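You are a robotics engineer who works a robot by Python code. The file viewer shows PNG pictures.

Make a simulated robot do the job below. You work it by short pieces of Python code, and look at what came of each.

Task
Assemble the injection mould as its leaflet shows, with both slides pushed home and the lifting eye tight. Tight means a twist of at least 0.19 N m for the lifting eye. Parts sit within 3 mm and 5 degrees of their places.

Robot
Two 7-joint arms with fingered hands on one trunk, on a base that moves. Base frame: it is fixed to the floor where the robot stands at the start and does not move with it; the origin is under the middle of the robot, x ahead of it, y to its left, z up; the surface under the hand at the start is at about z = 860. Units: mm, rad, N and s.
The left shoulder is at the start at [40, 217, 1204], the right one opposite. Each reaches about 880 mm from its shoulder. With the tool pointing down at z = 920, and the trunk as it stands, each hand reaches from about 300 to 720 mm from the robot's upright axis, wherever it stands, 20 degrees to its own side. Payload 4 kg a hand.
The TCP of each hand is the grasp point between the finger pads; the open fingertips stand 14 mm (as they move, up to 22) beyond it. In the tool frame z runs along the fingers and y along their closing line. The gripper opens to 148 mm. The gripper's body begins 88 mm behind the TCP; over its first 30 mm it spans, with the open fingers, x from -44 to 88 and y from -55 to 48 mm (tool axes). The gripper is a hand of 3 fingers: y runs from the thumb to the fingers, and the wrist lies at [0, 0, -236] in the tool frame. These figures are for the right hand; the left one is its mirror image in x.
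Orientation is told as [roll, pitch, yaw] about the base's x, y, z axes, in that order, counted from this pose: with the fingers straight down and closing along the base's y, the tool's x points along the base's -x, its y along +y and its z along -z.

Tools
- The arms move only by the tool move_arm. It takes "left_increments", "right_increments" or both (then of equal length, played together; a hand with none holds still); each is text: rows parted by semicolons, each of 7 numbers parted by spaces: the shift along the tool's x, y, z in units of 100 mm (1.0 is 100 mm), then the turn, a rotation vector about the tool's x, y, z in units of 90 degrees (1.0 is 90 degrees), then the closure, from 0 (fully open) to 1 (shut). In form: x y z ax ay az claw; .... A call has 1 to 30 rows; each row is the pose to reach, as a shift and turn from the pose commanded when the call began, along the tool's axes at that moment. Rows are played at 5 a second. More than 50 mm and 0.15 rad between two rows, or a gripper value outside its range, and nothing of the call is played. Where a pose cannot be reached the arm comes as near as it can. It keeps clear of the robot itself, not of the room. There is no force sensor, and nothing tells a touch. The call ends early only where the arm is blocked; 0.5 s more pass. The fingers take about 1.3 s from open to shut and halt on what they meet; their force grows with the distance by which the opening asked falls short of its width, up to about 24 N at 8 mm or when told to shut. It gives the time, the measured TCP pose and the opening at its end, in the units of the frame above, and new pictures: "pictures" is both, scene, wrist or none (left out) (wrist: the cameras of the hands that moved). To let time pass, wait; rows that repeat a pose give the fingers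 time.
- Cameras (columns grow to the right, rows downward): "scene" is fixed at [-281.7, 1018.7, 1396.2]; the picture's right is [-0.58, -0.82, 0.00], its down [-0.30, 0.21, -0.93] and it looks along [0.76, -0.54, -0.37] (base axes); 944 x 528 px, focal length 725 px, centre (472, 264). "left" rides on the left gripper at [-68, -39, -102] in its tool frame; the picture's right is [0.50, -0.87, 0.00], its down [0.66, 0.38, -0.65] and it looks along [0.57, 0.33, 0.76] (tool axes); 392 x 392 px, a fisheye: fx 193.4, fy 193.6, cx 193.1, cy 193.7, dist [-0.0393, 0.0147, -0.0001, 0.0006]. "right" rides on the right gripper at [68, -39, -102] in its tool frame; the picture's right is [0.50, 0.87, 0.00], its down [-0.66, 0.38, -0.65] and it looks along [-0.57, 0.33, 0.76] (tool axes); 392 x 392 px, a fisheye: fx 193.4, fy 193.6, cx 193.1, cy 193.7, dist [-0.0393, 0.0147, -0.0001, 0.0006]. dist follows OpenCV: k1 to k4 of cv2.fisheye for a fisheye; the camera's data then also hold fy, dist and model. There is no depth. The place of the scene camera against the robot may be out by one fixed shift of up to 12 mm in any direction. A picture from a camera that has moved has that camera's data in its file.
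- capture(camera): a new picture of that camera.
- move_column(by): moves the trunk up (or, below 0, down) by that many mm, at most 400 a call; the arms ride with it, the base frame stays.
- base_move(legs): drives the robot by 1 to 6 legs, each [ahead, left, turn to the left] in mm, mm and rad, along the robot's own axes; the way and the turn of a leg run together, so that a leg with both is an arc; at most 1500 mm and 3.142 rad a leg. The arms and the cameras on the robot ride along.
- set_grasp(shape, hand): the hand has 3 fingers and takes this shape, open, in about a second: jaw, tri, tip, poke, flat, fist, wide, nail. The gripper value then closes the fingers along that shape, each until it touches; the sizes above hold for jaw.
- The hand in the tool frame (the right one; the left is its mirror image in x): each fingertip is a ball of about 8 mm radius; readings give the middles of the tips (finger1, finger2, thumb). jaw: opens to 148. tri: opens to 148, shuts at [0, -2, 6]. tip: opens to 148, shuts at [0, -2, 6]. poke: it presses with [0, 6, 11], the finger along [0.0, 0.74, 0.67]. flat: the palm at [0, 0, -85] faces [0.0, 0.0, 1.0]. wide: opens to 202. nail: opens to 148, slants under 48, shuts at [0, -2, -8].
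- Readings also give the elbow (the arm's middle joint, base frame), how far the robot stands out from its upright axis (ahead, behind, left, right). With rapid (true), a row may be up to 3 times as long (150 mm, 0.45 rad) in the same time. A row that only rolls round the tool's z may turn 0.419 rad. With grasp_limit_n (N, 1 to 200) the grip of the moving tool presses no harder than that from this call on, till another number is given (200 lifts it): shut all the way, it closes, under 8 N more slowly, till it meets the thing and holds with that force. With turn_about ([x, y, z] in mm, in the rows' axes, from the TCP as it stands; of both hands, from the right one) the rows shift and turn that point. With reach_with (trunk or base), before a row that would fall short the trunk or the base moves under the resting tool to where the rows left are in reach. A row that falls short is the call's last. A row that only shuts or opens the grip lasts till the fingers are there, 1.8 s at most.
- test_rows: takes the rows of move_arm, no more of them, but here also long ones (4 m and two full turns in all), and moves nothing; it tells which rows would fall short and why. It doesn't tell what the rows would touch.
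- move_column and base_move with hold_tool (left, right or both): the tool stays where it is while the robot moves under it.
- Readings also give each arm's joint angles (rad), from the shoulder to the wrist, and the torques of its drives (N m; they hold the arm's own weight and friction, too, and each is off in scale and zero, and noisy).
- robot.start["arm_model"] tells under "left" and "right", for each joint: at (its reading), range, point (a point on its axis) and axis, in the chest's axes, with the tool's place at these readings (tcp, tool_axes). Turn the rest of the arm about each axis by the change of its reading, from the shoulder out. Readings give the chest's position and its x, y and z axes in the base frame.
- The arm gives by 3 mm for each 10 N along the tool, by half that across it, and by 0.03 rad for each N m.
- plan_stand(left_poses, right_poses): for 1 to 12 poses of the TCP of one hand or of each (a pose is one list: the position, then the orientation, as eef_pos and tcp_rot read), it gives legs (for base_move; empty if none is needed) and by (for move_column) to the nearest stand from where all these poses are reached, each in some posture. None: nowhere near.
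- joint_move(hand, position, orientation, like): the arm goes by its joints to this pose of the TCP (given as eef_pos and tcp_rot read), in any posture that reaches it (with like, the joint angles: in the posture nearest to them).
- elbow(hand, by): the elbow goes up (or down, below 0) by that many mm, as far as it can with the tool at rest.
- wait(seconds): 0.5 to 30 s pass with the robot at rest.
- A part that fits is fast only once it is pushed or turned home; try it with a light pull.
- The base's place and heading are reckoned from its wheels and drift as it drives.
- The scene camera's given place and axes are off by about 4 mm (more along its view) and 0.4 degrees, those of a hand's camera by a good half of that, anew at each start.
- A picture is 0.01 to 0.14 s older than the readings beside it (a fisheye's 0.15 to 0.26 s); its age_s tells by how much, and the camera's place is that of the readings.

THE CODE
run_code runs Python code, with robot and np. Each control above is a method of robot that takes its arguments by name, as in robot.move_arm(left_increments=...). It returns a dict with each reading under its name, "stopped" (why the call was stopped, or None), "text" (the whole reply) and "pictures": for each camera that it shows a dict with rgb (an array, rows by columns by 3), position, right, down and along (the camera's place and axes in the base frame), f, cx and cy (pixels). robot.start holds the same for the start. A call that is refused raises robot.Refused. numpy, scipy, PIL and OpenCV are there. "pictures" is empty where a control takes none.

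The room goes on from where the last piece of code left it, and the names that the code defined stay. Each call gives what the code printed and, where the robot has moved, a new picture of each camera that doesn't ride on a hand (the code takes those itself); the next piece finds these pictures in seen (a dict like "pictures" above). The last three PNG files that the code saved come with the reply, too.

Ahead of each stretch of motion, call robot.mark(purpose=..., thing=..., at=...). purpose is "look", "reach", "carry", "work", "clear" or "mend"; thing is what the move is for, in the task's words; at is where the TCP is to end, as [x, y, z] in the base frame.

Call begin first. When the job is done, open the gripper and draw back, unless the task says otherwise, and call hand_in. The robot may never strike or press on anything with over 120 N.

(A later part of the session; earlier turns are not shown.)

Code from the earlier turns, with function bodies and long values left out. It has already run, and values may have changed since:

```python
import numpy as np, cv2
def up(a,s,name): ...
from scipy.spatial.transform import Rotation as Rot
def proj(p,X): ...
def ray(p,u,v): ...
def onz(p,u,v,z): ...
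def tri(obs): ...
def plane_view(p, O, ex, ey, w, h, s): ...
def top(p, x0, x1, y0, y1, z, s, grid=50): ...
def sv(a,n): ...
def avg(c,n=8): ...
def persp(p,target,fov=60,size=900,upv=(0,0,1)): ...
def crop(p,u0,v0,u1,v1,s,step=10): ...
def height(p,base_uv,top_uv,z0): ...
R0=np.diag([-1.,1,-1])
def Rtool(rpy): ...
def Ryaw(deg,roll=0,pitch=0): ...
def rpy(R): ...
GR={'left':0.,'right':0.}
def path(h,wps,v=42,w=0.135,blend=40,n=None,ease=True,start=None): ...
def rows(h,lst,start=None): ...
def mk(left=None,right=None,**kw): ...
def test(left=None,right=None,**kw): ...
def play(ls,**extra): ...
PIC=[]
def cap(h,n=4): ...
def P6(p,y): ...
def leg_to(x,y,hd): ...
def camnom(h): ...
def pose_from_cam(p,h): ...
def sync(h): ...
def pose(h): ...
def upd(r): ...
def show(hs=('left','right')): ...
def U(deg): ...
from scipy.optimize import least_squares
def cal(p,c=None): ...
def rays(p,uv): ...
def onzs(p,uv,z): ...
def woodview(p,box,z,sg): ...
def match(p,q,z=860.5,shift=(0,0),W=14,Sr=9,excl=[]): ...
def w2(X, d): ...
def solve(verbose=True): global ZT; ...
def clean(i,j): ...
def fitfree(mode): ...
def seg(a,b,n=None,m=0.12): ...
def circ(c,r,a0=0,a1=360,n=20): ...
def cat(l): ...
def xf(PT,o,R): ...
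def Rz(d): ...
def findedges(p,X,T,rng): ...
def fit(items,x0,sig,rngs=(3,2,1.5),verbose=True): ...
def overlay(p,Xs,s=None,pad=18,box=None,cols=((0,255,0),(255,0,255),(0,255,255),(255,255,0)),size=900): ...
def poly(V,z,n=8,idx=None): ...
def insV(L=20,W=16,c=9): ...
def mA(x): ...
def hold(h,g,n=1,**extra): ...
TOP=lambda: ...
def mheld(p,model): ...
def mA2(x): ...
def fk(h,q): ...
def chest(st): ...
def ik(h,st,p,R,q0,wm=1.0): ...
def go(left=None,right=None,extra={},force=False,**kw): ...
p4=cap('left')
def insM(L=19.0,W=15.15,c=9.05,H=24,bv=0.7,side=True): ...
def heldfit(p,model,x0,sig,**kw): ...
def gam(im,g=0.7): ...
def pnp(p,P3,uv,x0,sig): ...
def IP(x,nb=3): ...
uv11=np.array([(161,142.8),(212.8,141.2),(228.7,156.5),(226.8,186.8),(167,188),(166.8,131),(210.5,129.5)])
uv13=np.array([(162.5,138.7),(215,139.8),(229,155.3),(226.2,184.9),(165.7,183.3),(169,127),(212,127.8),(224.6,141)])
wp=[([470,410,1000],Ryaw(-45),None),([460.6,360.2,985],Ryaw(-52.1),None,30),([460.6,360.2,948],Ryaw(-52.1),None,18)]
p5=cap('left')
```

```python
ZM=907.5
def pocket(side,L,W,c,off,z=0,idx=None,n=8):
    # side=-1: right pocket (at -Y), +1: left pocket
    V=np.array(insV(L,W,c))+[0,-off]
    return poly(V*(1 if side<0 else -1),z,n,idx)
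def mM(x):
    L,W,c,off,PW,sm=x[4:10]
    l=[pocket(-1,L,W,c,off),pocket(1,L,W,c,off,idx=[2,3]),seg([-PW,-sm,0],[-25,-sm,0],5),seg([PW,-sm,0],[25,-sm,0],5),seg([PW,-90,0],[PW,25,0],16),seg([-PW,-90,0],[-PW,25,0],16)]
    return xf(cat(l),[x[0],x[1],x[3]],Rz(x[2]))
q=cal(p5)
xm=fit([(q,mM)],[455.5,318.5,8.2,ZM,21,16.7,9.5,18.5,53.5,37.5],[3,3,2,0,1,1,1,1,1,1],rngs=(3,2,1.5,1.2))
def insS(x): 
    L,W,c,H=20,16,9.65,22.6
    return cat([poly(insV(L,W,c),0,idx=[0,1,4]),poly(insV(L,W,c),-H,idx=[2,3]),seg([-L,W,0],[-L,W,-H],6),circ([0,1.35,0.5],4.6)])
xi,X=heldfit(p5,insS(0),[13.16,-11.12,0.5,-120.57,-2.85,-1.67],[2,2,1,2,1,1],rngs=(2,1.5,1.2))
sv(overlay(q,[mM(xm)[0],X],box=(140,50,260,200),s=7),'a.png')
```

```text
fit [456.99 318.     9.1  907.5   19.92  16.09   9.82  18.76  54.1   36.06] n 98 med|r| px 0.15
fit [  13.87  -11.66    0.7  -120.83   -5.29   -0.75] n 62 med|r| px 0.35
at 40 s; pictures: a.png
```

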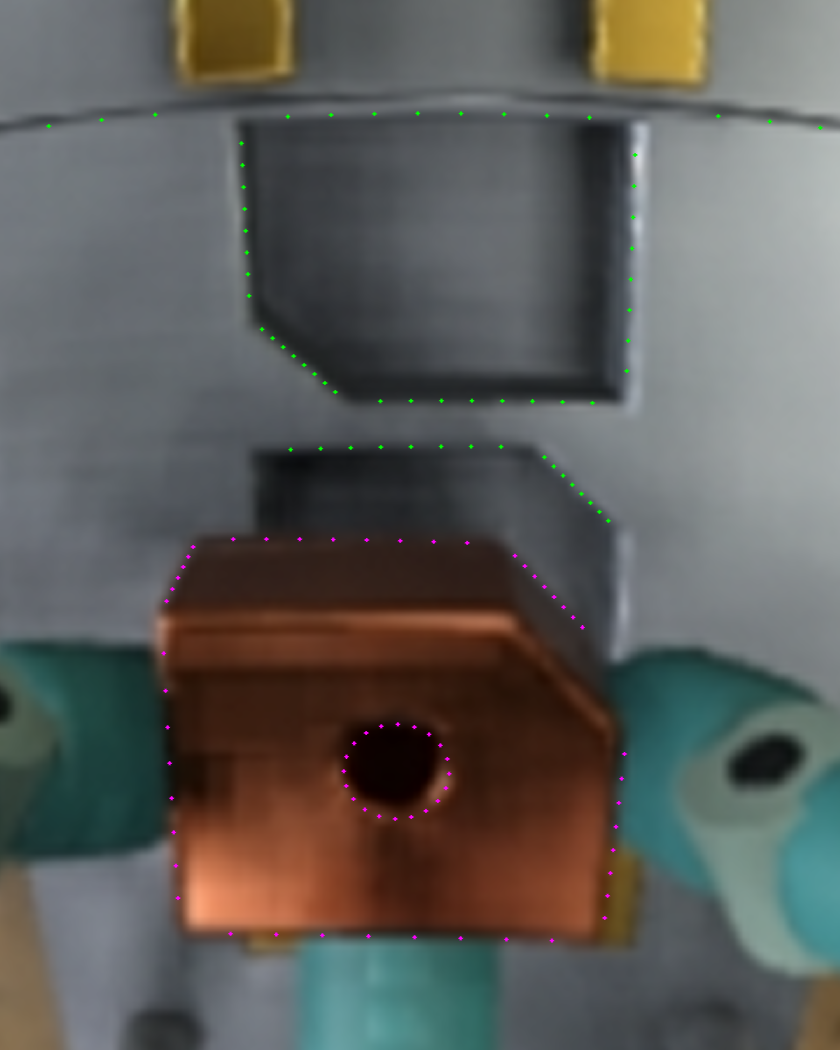

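```python
def inhand(p,x,pt):
    Rh=p['R0']@R0; return p['tcp0']+Rh@x[:3]+Rh@Rz(x[3])@Rot.from_rotvec(np.radians([x[4],x[5],0])).as_matrix()@np.array(pt,float)
xi,X=heldfit(p5,insS(0),[13.16,-11.12,0.8,-120.57,-2.5,-1.2],[2,2,1,2,0.3,0.3],rngs=(2,1.5,1.2))
bc=inhand(p5,xi,[0,0,-22.6]); pc=np.array([xm[0],xm[1],ZM])+18.76*U(xm[2]+90)
yaw=np.degrees(rpy(pose('left')[1])[2]); dyaw=(xm[2]-180)-(yaw+xi[3])
print(bc,pc,dyaw)
p,R=pose('left'); newp=pc+Rz(dyaw)@(p-bc); newp[2]=933.5
print(newp)
r=go(left=[(newp,Ryaw(yaw+dyaw),None,6)])
p6=cap('left'); sv(gam(crop(p6,140,60,260,200,7)),'a.png')
```

```text
fit [  13.24  -11.      0.32 -120.84   -2.66   -1.07] n 60 med|r| px 0.30
[458.89 341.82 925.56] [454.02 336.52 907.5 ] 2.1711464255114663
[454.5  352.83 933.5 ]
left [450.52 353.16 935.99] read [450.2 352.9 935.8] rpy [  0.03   0.14 -50.06] w 35.4 
  tips [[-24.1, 13.8, 5.7], [5.2, 2.0, 3.7], [0.6, -28.7, 4.2]] r [27.77  5.57 28.71] 
  q [-0.93, 2.17, 0.6, 2.34, -1.94, 1.22, -0.46] tq [10.33, 6.54, 5.24, 0.2, -0.19, -0.15, 0.11] elb [590.6, 552.5, 1314.9]
t 41.3 base [31.1, 537.1, -1.111] chest [33.0, 531.2, 1205.3] stopped None
pic 15 left
at 41 s; pictures: scene, a.png
```

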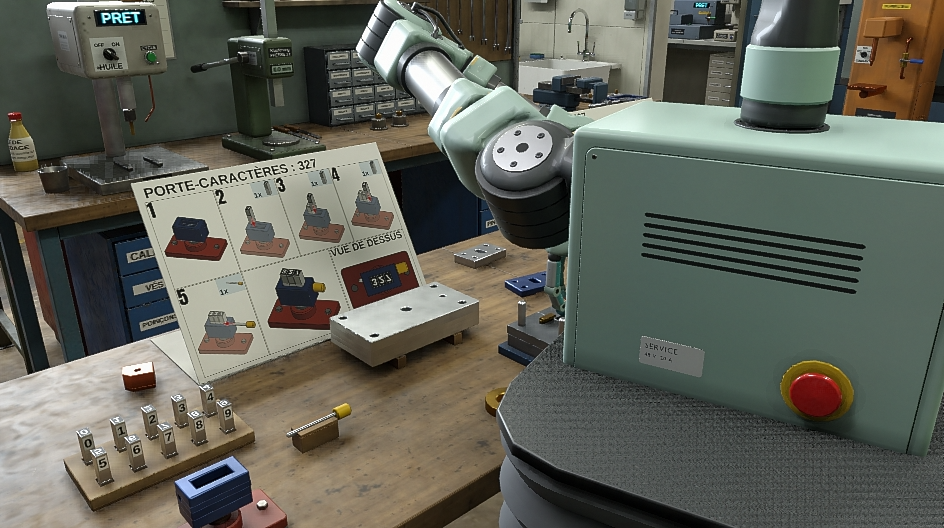

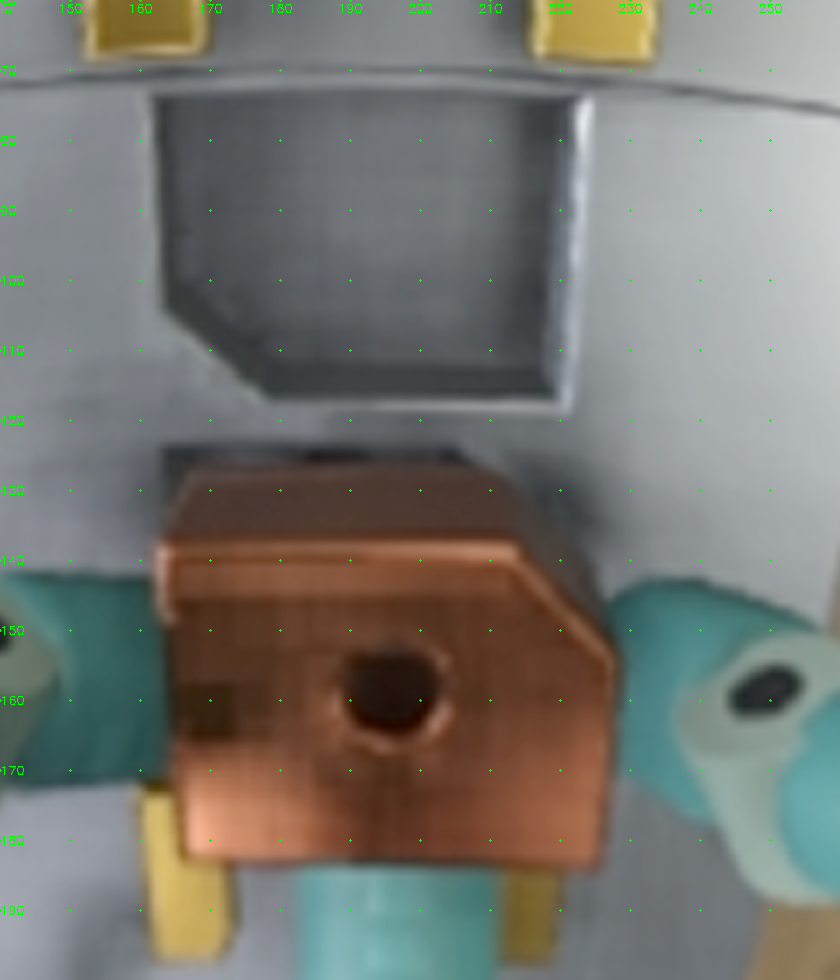

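```python
def mM(x):
    L,W,c,off,PW,sm=x[4:10]
    l=[pocket(-1,L,W,c,off),pocket(1,L,W,c,off,idx=[3]),seg([PW,-90,0],[PW,15,0],16),seg([-PW,-90,0],[-PW,15,0],16)]
    return xf(cat(l),[x[0],x[1],x[3]],Rz(x[2]))
def alignA(p,show_=True):
    global xm,xi
    q=cal(p)
    xm=fit([(q,mM)],[xm[0],xm[1],xm[2],ZM,19.95,16.1,9.8,18.76,54.1,36],[3,3,2,2,0,0,0,0,0,0],rngs=(3,2,1.5,1.2))
    xi,X=heldfit(p,insS(0),[xi[0],xi[1],0.8,xi[3],-2.5,-1.2],[2,2,0.5,2,0.3,0.3],rngs=(2,1.5,1.2))
    bc=inhand(p,xi,[0,0,-22.6]); pc=np.array([xm[0],xm[1],xm[3]])+18.76*U(xm[2]+90)
    yaw=np.degrees(rpy(p['R0'])[2]); dyaw=(xm[2]-180)-(yaw+xi[3])
    print('pocket-insert',pc-bc,'dyaw %.2f'%dyaw)
    sv(gam(overlay(q,[mM(xm)[0],X],box=(140,60,260,200),s=7)),'a.png')
    return pc,bc,dyaw
pc,bc,dyaw=alignA(p6)
```

```text
fit [456.58 318.79   8.9  906.7   19.95  16.1    9.8   18.76  54.1   36.  ] n 80 med|r| px 0.17
fit [  13.92  -11.56    1.31 -119.99   -2.55   -0.96] n 58 med|r| px 0.28
pocket-insert [ 3.66  1.28 -7.98] dyaw -1.05
at 41 s; pictures: a.png
```

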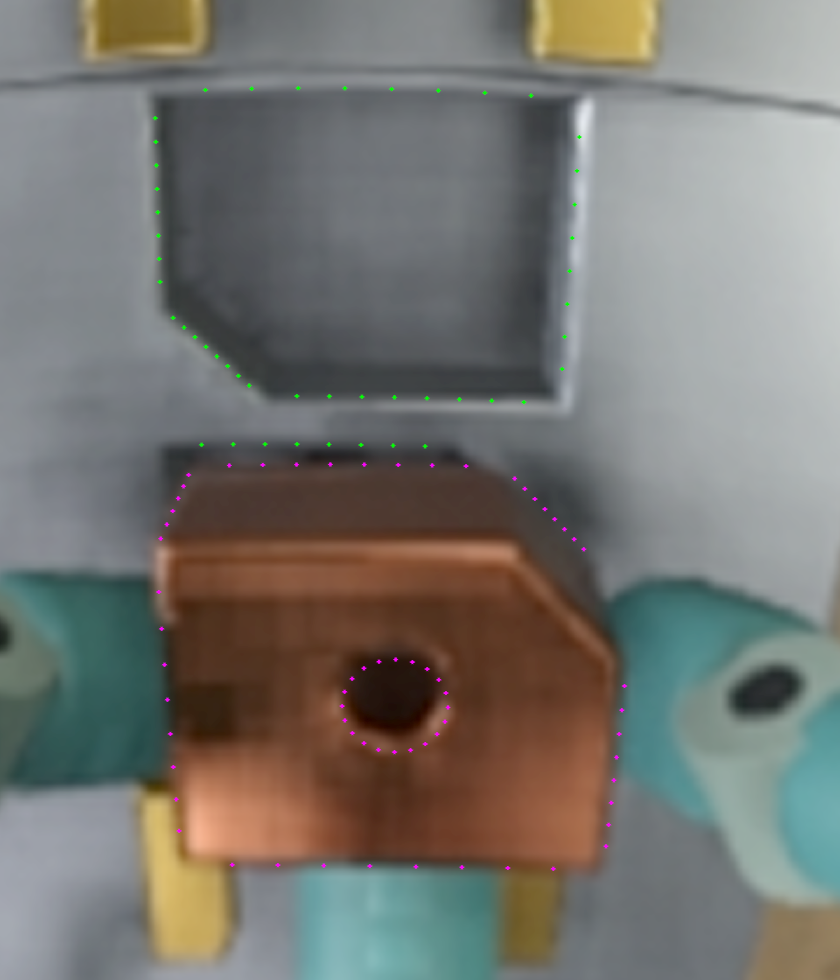

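```python
def nudge(h,d,dyaw=0,about=None,g=None,v=5,n=None,**extra):
    p,R=pose(h); q=p+np.array(d,float)
    if about is not None: q=q+Rz(dyaw)@(p-about)-(p-about)
    l=path(h,[(q,Rz(dyaw)@R,g,v)],n=n); r=play({h:l},**extra); print('moved',pose(h)[0]-p,'asked',q-p); return r
nudge('left',[3.3,1.0,-3.5],-0.7,about=bc,n=2)
p6=cap('left'); pc,bc,dyaw=alignA(p6)
```

```text
left [454.81 352.69 931.17] read [454.3 352.9 931.5] rpy [  0.07   0.35 -50.49] w 35.4 
  tips [[-24.1, 13.8, 5.7], [5.2, 2.0, 3.7], [0.6, -28.7, 4.2]] r [27.77  5.57 28.71] 
  q [-0.94, 2.16, 0.6, 2.33, -1.94, 1.21, -0.48] tq [10.59, 6.01, 5.22, -0.63, -0.16, -0.11, 0.05] elb [591.0, 553.6, 1311.5]
t 42.0 base [31.1, 537.1, -1.113] chest [33.1, 531.1, 1205.2] stopped None
moved [ 4.29 -0.46 -4.82] asked [ 3.51  0.99 -3.5 ]
pic 16 left
fit [459.16 317.94   8.64 904.51  19.95  16.1    9.8   18.76  54.1   36.  ] n 80 med|r| px 0.16
fit [  15.13  -12.15    1.35 -119.5    -2.45   -1.18] n 56 med|r| px 0.37
pocket-insert [ 1.97  2.21 -5.33] dyaw -1.38
at 42 s; pictures: scene, a.png
```

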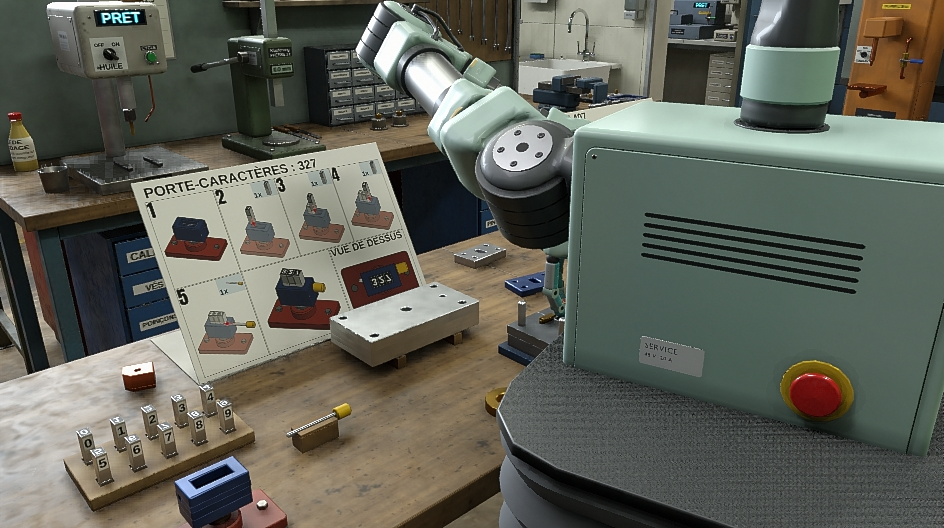

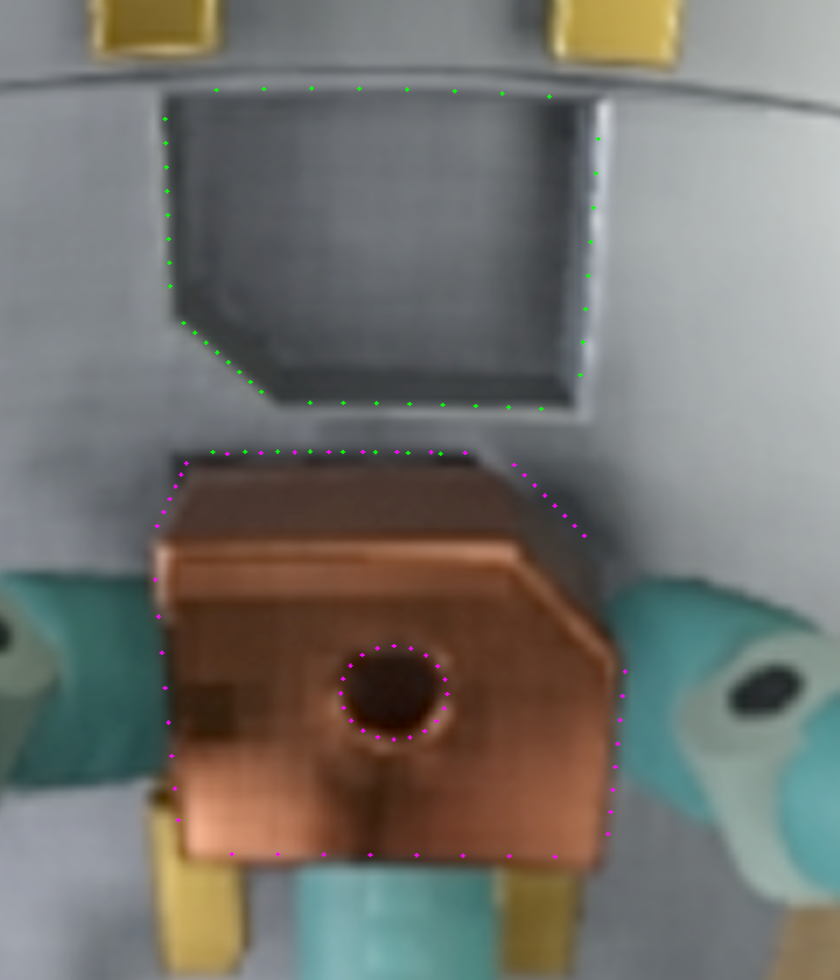

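```python
XI=np.array([13.35,-11.15,0.8,-120.5,-2.5,-1.2])
def alignA(p):
    global xm
    q=cal(p)
    xm=fit([(q,mM)],[xm[0],xm[1],xm[2],xm[3],19.95,16.1,9.8,18.76,54.1,36],[3,3,2,3,0,0,0,0,0,0],rngs=(4,3,2,1.5,1.2))
    X=np.array([inhand(p,XI,t) for t in insS(0)[0]])
    bc=inhand(p,XI,[0,0,-22.6]); pc=np.array([xm[0],xm[1],xm[3]])+18.76*U(xm[2]+90)
    yaw=np.degrees(rpy(p['R0'])[2]); dyaw=(xm[2]-180)-(yaw+XI[3])
    print('pocket-insert',pc-bc,'dyaw %.2f'%dyaw)
    sv(gam(np.hstack([overlay(q,[mM(xm)[0],X],box=(150,60,245,200),s=7),crop(q,150,60,245,200,7,0)])),'a.png')
    return pc,bc,dyaw
pc,bc,dyaw=alignA(p6)
d=pc-bc; nudge('left',[d[0]+0.2,d[1],-2.5],dyaw,about=bc,n=2)
p6=cap('left'); pc,bc,dyaw=alignA(p6)
```

```text
fit [459.17 317.94   8.63 904.49  19.95  16.1    9.8   18.76  54.1   36.  ] n 80 med|r| px 0.17
pocket-insert [ 2.34  0.17 -4.82] dyaw -0.38
left [457.03 353.72 930.88] read [456.3 354.5 930.5] rpy [  0.18   0.04 -51.1 ] w 35.4 
  tips [[-24.1, 13.8, 5.7], [5.2, 2.0, 3.7], [0.6, -28.7, 4.2]] r [27.77  5.57 28.71] 
  q [-0.94, 2.16, 0.58, 2.33, -1.96, 1.21, -0.49] tq [11.77, 4.89, 5.03, -0.74, -0.29, -0.08, 0.0] elb [590.8, 552.1, 1312.9]
t 42.7 base [31.1, 537.1, -1.111] chest [32.9, 531.3, 1205.3] stopped None
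moved [ 2.22  1.03 -0.29] asked [ 2.65  0.17 -2.5 ]
pic 17 left
fit [458.48 318.66   8.52 907.9   19.95  16.1    9.8   18.76  54.1   36.  ] n 80 med|r| px 0.23
pocket-insert [-0.47 -0.08 -1.16] dyaw 0.12
at 43 s; pictures: scene, a.png
```

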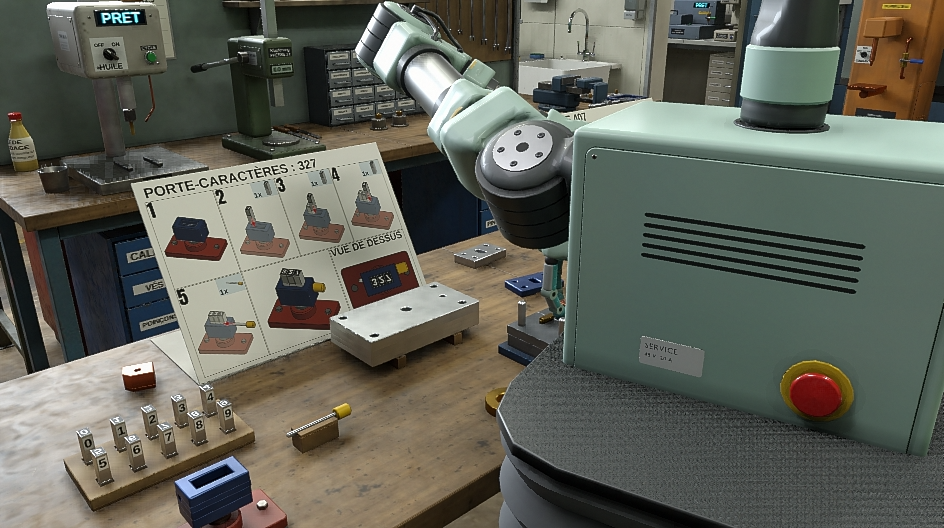

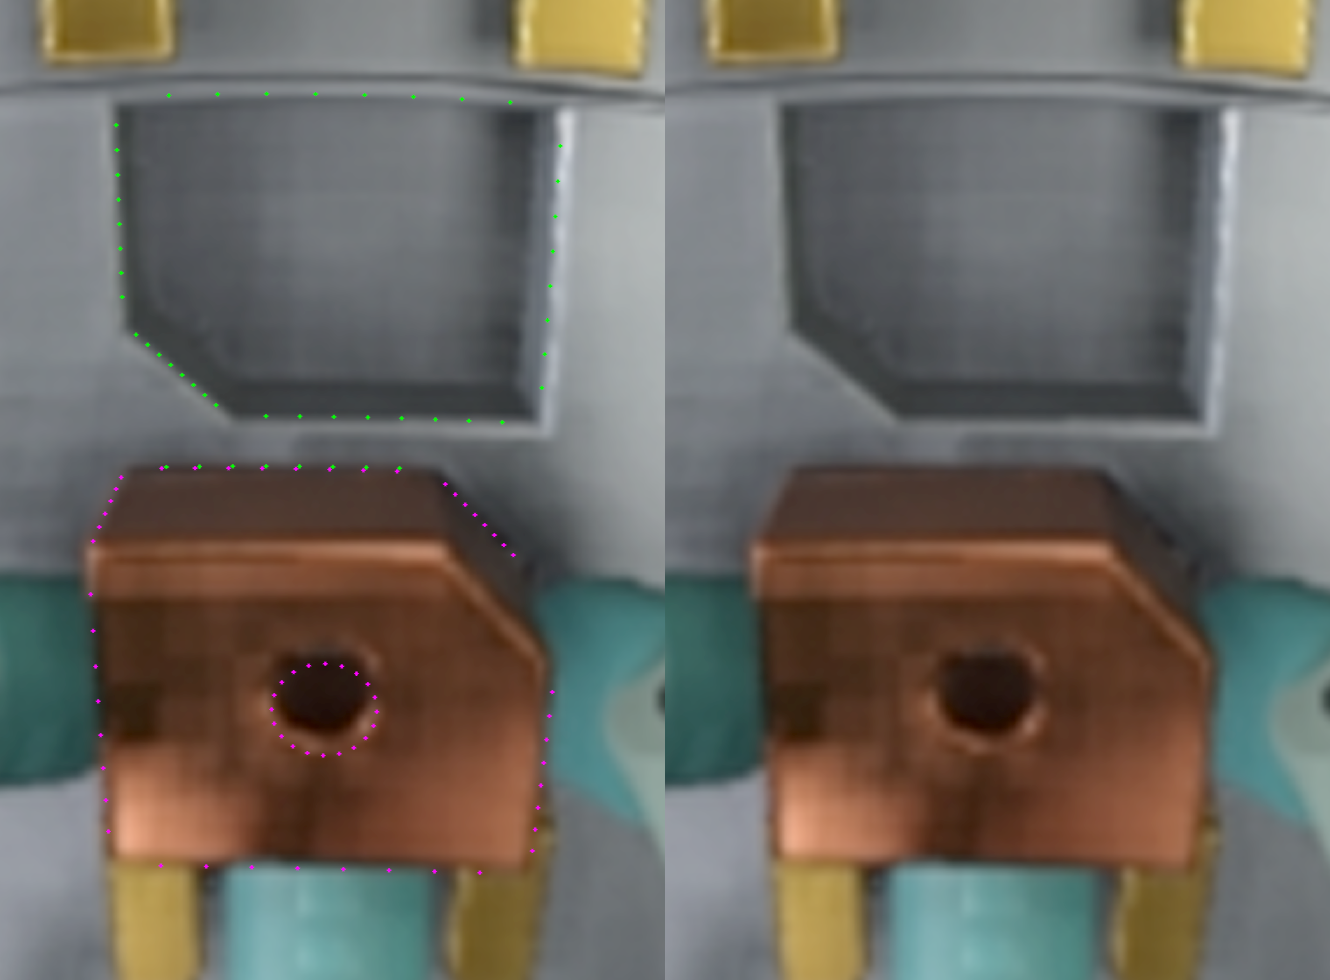

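```python
nudge('left',[-0.3,0.3,-11],n=5)
p6=cap('left'); pc,bc,dyaw=alignA(p6)
```

```text
left [456.23 354.12 925.46] read [457.1 355.4 925.5] rpy [ -0.02  -0.54 -51.27] w 37.0 
  tips [[-23.2, 15.2, 4.4], [5.2, 2.0, 3.7], [-0.1, -28.4, 4.0]] r [27.74  5.57 28.4 ] 
  q [-0.93, 2.19, 0.53, 2.33, -1.96, 1.14, -0.45] tq [7.99, 4.92, 2.32, -2.18, -0.9, -0.06, 0.09] elb [591.0, 549.7, 1320.9]
t 43.9 base [31.1, 537.2, -1.111] chest [30.0, 531.7, 1206.6] stopped None
moved [-0.81  0.4  -5.42] asked [ -0.3   0.3 -11. ]
pic 18 left
fit [458.21 317.97   8.99 907.07  19.95  16.1    9.8   18.76  54.1   36.  ] n 80 med|r| px 0.14
pocket-insert [-0.11 -0.98  3.27] dyaw 0.76
at 44 s; pictures: scene, a.png
```

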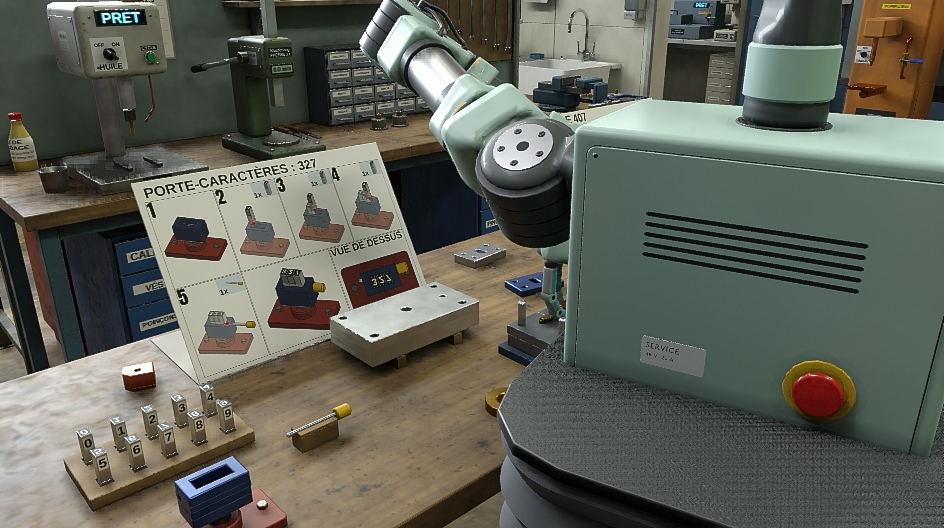

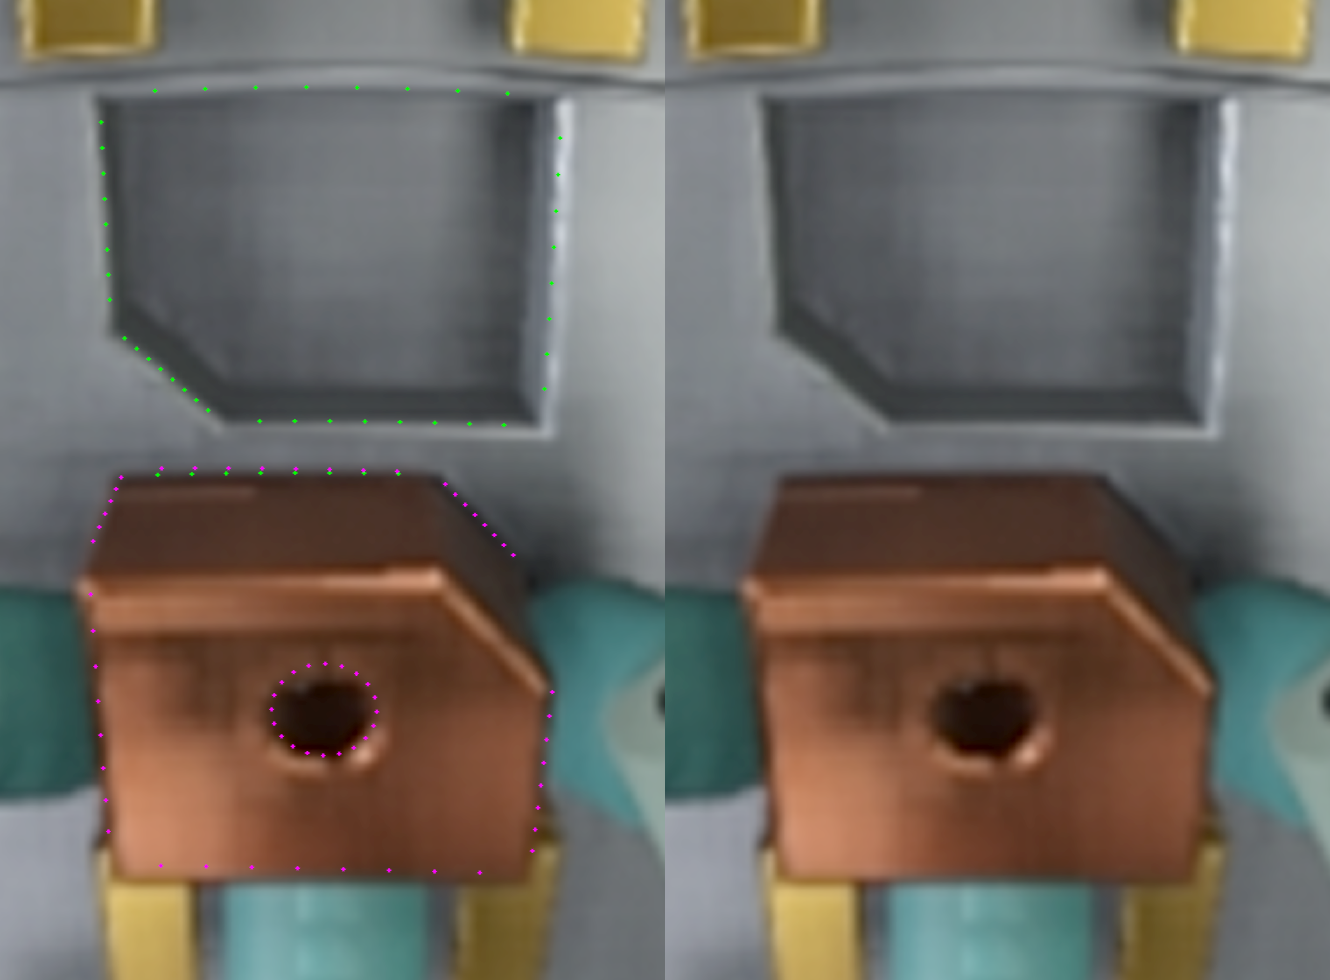

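```python
sv(gam(np.hstack([crop(PIC[17],155,115,235,195,8.5),crop(p6,155,115,235,195,8.5)]),0.6),'a.png')
sv(crop(avg('scene',6),525,275,585,340,14),'b.png')
```

```text
at 44 s; pictures: a.png, b.png
```

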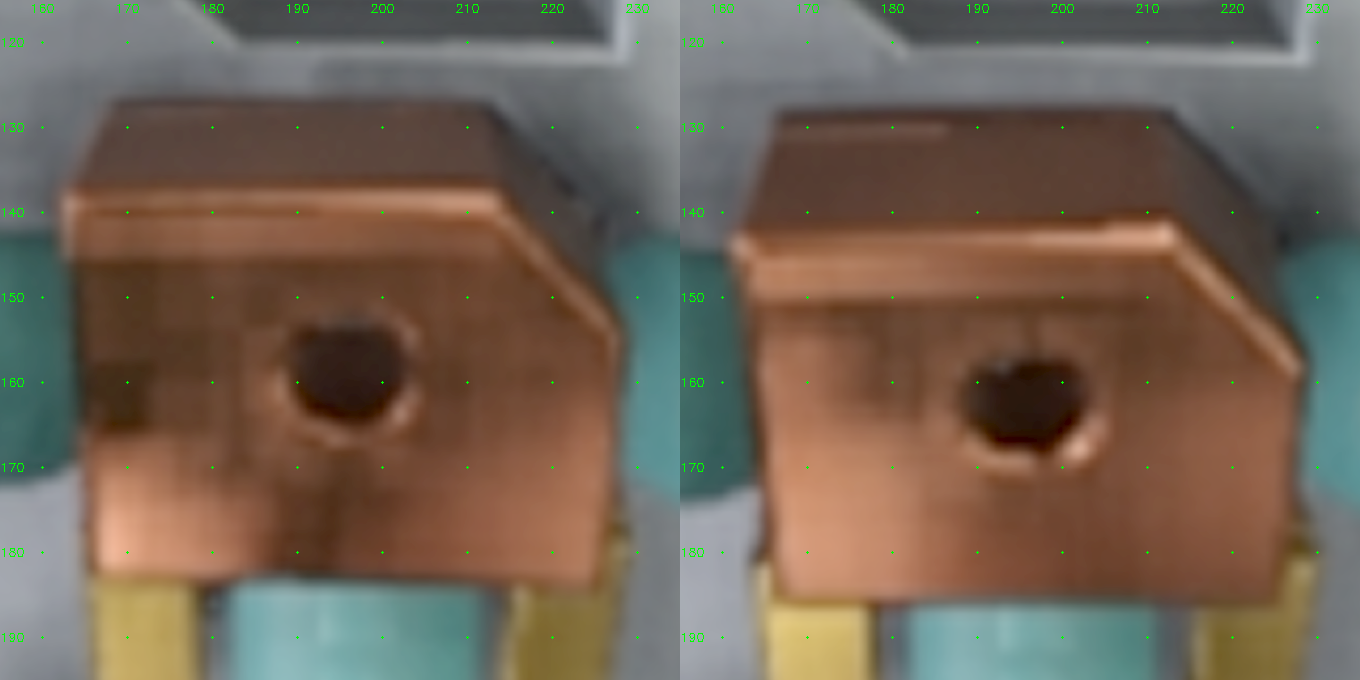

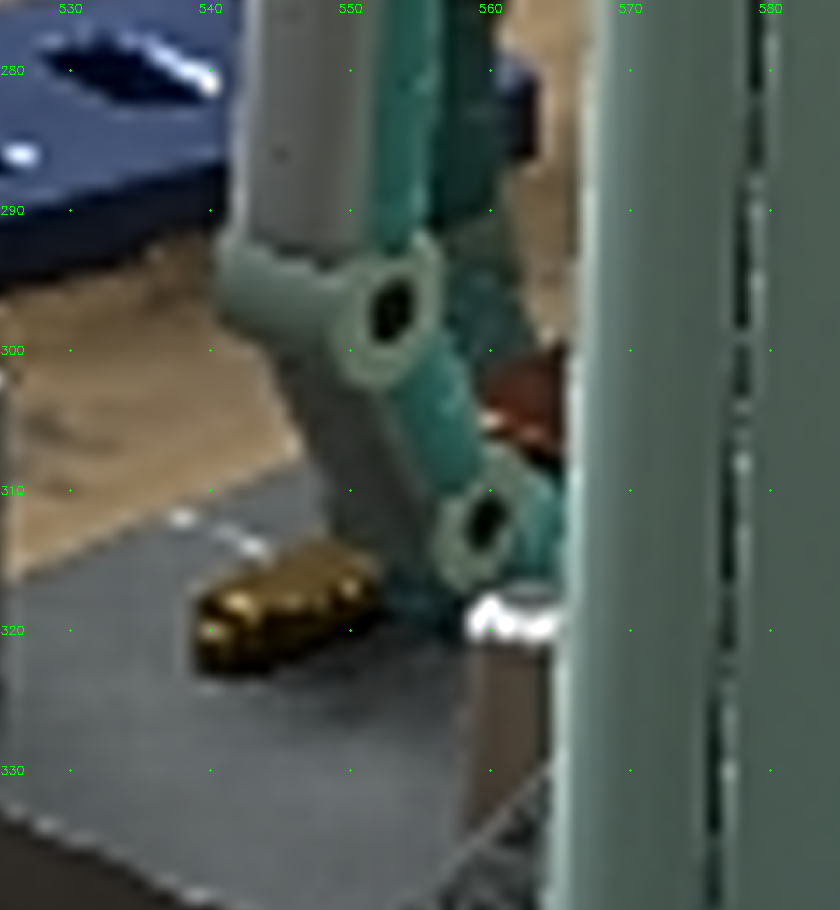

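```python
uv17=np.array([(162.3,138.5),(214,138.5),(228.5,154),(225.3,184),(165.3,183),(168.3,127),(212.3,127.2)])
uv18=np.array([(161,143.5),(213.7,142.2),(228.8,158.3),(224.8,186.4),(166.4,186),(166.3,128.2),(212.5,128)])
for p,uv in ((PIC[17],uv17),(p6,uv18)):
    x=pnp(p,lambda x:IP(x,2),uv,[13,-11,1,-120,0,0,19.7,15.9,9.65,23],[5,5,4,5,10,10,.01,.01,.01,.01])
    pc,bc,dyaw=alignA(p); M0=np.array([xm[0],xm[1],xm[3]])
    for c in [(-19.7,15.9),(10,15.9),(19.7,6),(19.7,-15.9),(-19.7,-15.9)]:
        print(c,'bottom in pocket frame',Rz(-(xm[2]-180))@(inhand(p,x,[*c,-23])-pc),'top',Rz(-(xm[2]-180))@(inhand(p,x,[*c,0])-pc))
```

```text
pnp [  14.15  -11.36    1.29 -120.03   -3.74   -2.07   19.7    15.9     9.65   23.  ] rms px 0.36 sd [0.22 0.14 0.42 0.32 0.51 0.51 0.01 0.01 0.01 0.01]
fit [458.48 318.66   8.52 907.91  19.95  16.1    9.8   18.76  54.1   36.  ] n 80 med|r| px 0.23
pocket-insert [-0.47 -0.08 -1.15] dyaw 0.12
(-19.7, 15.9) bottom in pocket frame [-20.1   16.    -0.47] top [-20.89  17.54  22.47]
(10, 15.9) bottom in pocket frame [ 9.58 16.22  0.54] top [ 8.8  17.76 23.47]
(19.7, 6) bottom in pocket frame [19.33  6.41  1.53] top [18.54  7.96 24.47]
(19.7, -15.9) bottom in pocket frame [ 19.44 -15.44   3.01] top [ 18.65 -13.89  25.94]
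(-19.7, -15.9) bottom in pocket frame [-19.94 -15.73   1.68] top [-20.72 -14.18  24.61]
pnp [  13.09  -10.63    3.67 -119.31    1.14   -1.67   19.7    15.9     9.65   23.  ] rms px 0.50 sd [0.22 0.14 0.41 0.32 0.49 0.5  0.01 0.01 0.01 0.01]
fit [458.21 317.97   8.99 907.07  19.95  16.1    9.8   18.76  54.1   36.  ] n 80 med|r| px 0.14
pocket-insert [-0.11 -0.98  3.27] dyaw 0.76
(-19.7, 15.9) bottom in pocket frame [-20.19  15.76  -0.85] top [-20.75  15.11  22.13]
(10, 15.9) bottom in pocket frame [ 9.5  15.96 -0.11] top [ 8.94 15.31 22.87]
(19.7, 6) bottom in pocket frame [19.28  6.13 -0.15] top [18.71  5.48 22.83]
(19.7, -15.9) bottom in pocket frame [ 19.44 -15.76  -0.77] top [ 18.87 -16.41  22.22]
(-19.7, -15.9) bottom in pocket frame [-19.94 -16.03  -1.75] top [-20.51 -16.68  21.24]
at 44 s; pictures: a.png
```

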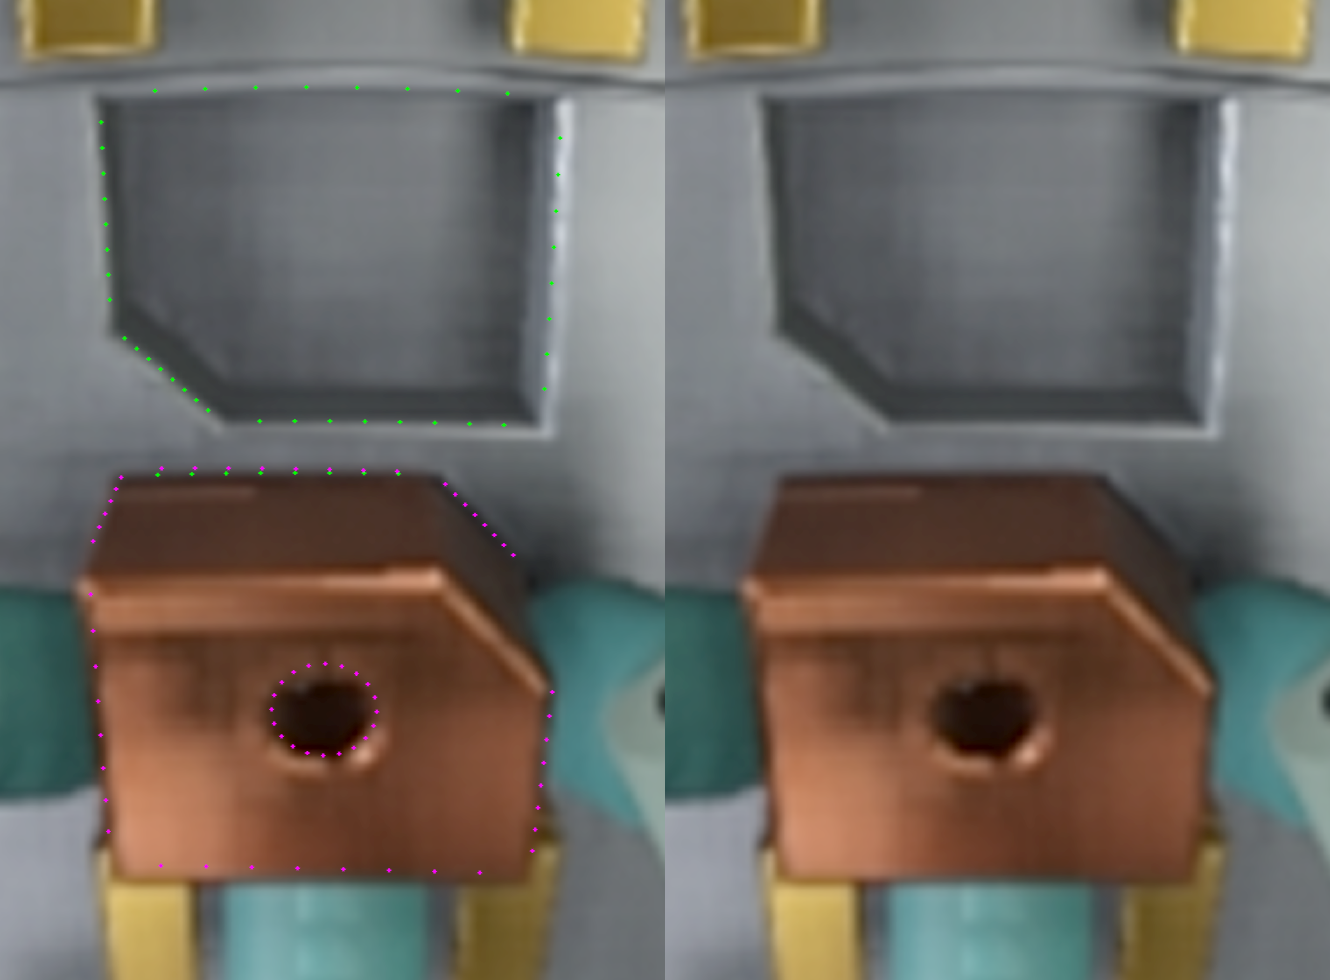

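```python
def relrows(h,ds,dyaws=None,g=None,**extra):
    p,R=pose(h); dyaws=dyaws or [0]*len(ds); gs=g if isinstance(g,(list,tuple)) else [GR[h] if g is None else g]*len(ds)
    r=play({h:[(p+np.array(d,float),Rz(a)@R,gg) for d,a,gg in zip(ds,dyaws,gs)]},**extra); print('moved',pose(h)[0]-p); return r
ax=U(xm[2]-180); ay=U(xm[2]-90); Z=np.array([0,0,1.])
robot.mark(purpose='work',thing='first insert',at=[455,354,920])
relrows('left',[0.6*ax+2.5*Z,1.5*ax+3*Z])
p7=cap('left'); pc,bc,dyaw=alignA(p7)
sv(gam(np.hstack([crop(p6,155,115,235,195,8.5),crop(p7,155,115,235,195,8.5)]),0.6),'a.png')
```

```text
left [456.06 354.12 925.65] read [456.8 355.4 925.6] rpy [ -0.02  -0.46 -51.2 ] w 36.7 
  tips [[-23.2, 15.2, 4.4], [6.0, 3.1, 3.2], [-0.1, -28.4, 4.0]] r [27.74  6.75 28.4 ] 
  q [-0.93, 2.19, 0.53, 2.33, -1.96, 1.14, -0.45] tq [8.64, 5.83, 3.27, -0.96, -0.64, -0.05, 0.14] elb [586.6, 547.0, 1324.0]
t 44.7 base [31.1, 537.1, -1.111] chest [31.5, 531.5, 1206.4] stopped None
moved [-0.17 -0.    0.19]
pic 19 left
fit [458.39 318.17   9.02 907.31  19.95  16.1    9.8   18.76  54.1   36.  ] n 80 med|r| px 0.20
pocket-insert [ 0.22 -0.79  3.34] dyaw 0.72
at 45 s; pictures: scene, a.png
```

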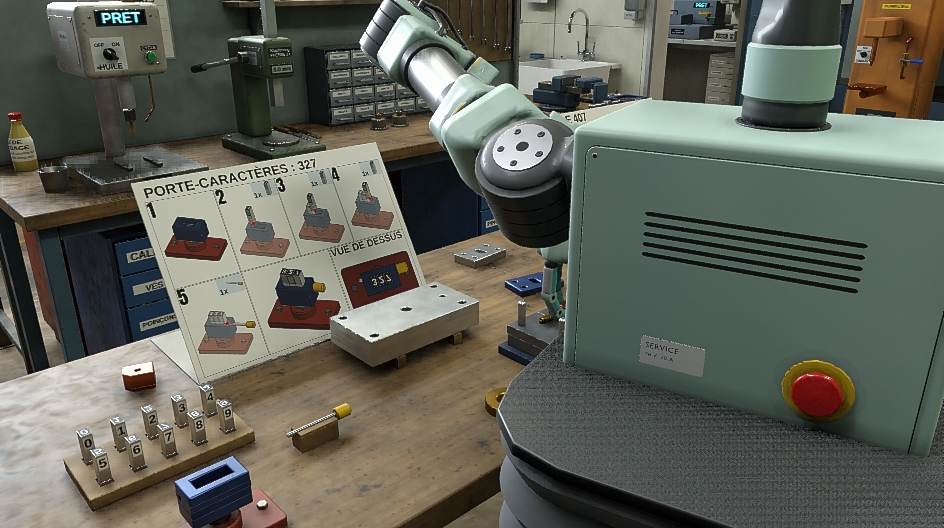

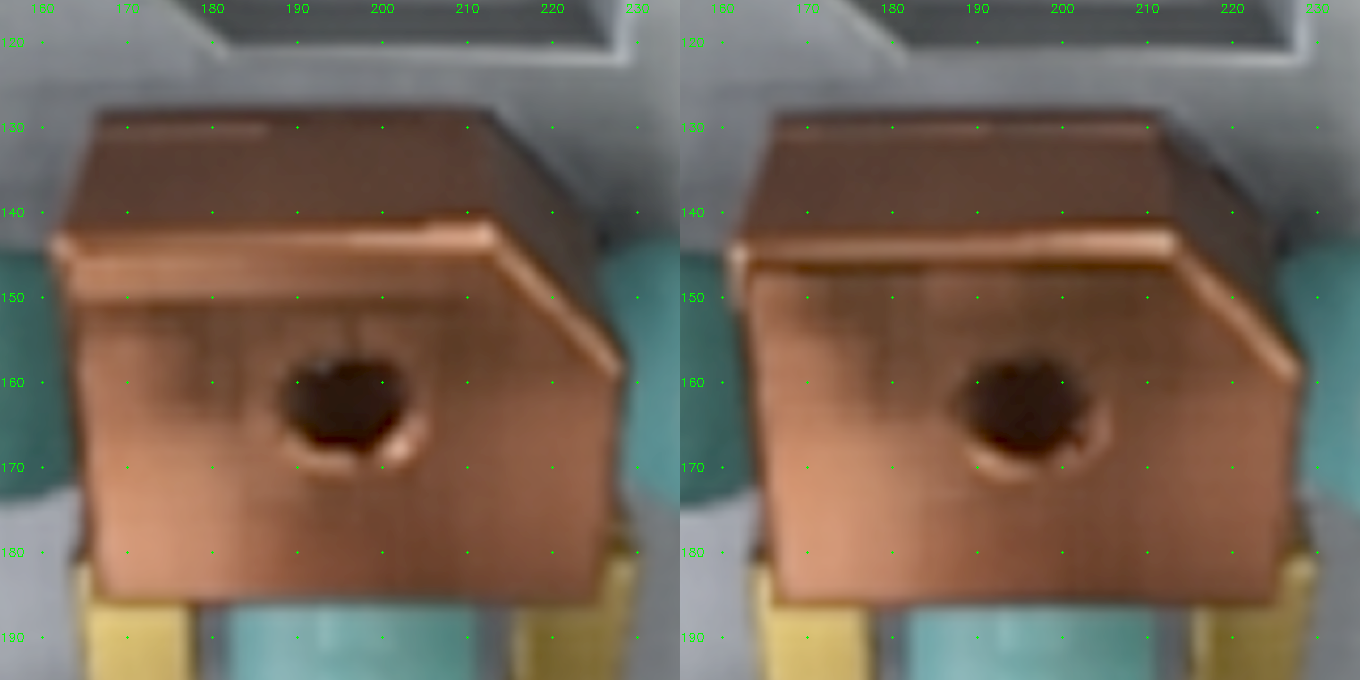

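```python
relrows('left',[-1.2*ay-0.3*ax+0.5*Z,-2.5*ay-0.5*ax+0.5*Z])
p8=cap('left'); pc,bc,dyaw=alignA(p8)
sv(gam(np.hstack([crop(p7,155,115,235,195,8.5),crop(p8,155,115,235,195,8.5)]),0.6),'a.png')
```

```text
left [455.79 354.11 924.91] read [455.1 356.1 924.7] rpy [  0.05  -0.54 -51.32] w 37.2 
  tips [[-23.2, 15.2, 4.4], [6.0, 3.1, 3.2], [-0.1, -28.4, 4.0]] r [27.74  6.75 28.4 ] 
  q [-0.93, 2.19, 0.53, 2.34, -1.97, 1.14, -0.44] tq [8.72, 5.15, 3.2, -0.61, -0.45, 0.28, 0.1] elb [585.2, 549.0, 1321.9]
t 45.3 base [31.1, 537.1, -1.113] chest [32.2, 531.6, 1206.5] stopped None
moved [-0.27 -0.01 -0.74]
pic 20 left
fit [458.11 317.95   8.91 906.52  19.95  16.1    9.8   18.76  54.1   36.  ] n 80 med|r| px 0.15
pocket-insert [ 0.24 -1.    3.29] dyaw 0.73
at 45 s; pictures: scene, a.png
```

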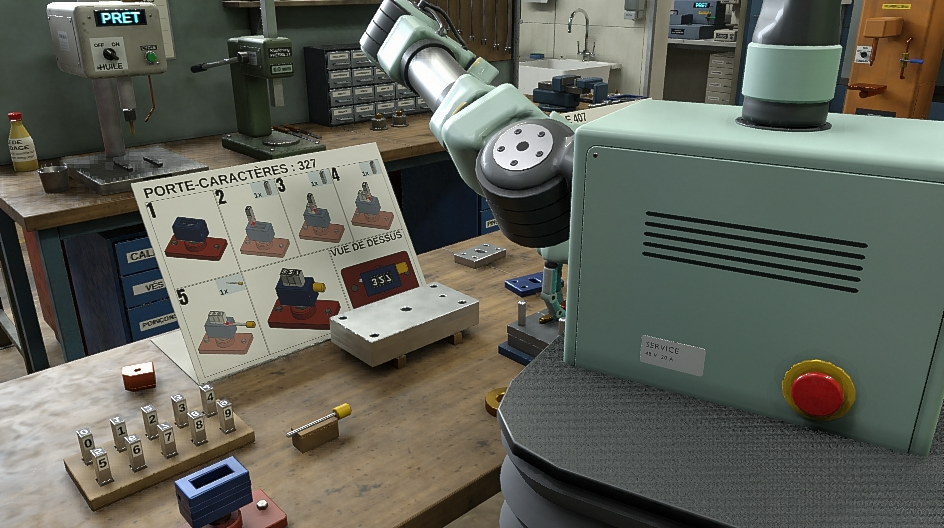

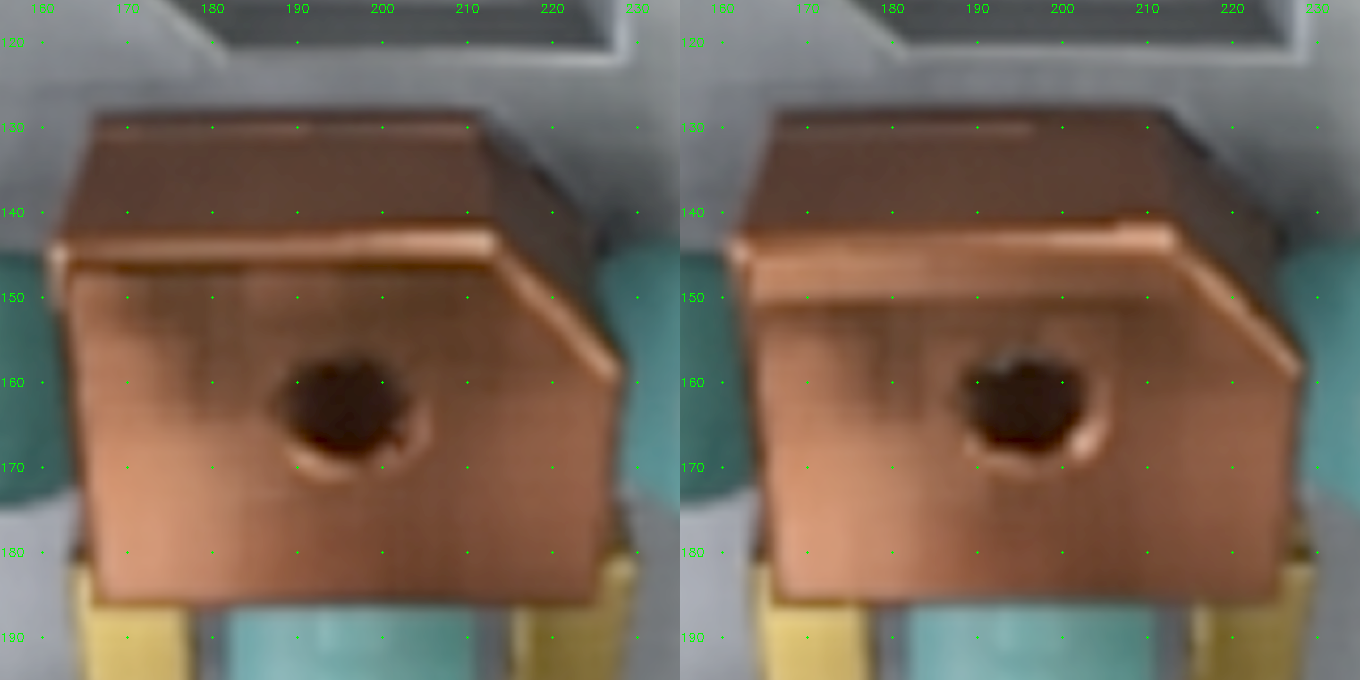

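```python
relrows('left',[1.5*Z,2.6*Z-0.3*ay])
p9=cap('left'); pc,bc,dyaw=alignA(p9)
sv(gam(np.hstack([crop(p8,155,115,235,195,8.5),crop(p9,155,115,235,195,8.5)]),0.6),'a.png')
```

```text
left [454.76 355.86 925.16] read [454.5 356.  924.8] rpy [ -0.03  -0.02 -51.36] w 36.7 
  tips [[-23.2, 15.2, 4.4], [6.0, 3.1, 3.2], [-0.1, -28.4, 4.0]] r [27.74  6.75 28.4 ] 
  q [-0.93, 2.19, 0.53, 2.33, -1.96, 1.14, -0.45] tq [11.76, 5.03, 3.92, -0.72, -0.15, 1.0, 0.0] elb [585.2, 549.0, 1321.9]
t 46.1 base [31.1, 537.1, -1.113] chest [32.6, 530.5, 1205.9] stopped None
moved [-1.04  1.74  0.25]
pic 21 left
fit [457.31 319.15   8.87 909.1   19.95  16.1    9.8   18.76  54.1   36.  ] n 80 med|r| px 0.22
pocket-insert [ 0.64 -1.68  5.7 ] dyaw 0.73
at 46 s; pictures: scene, a.png
```

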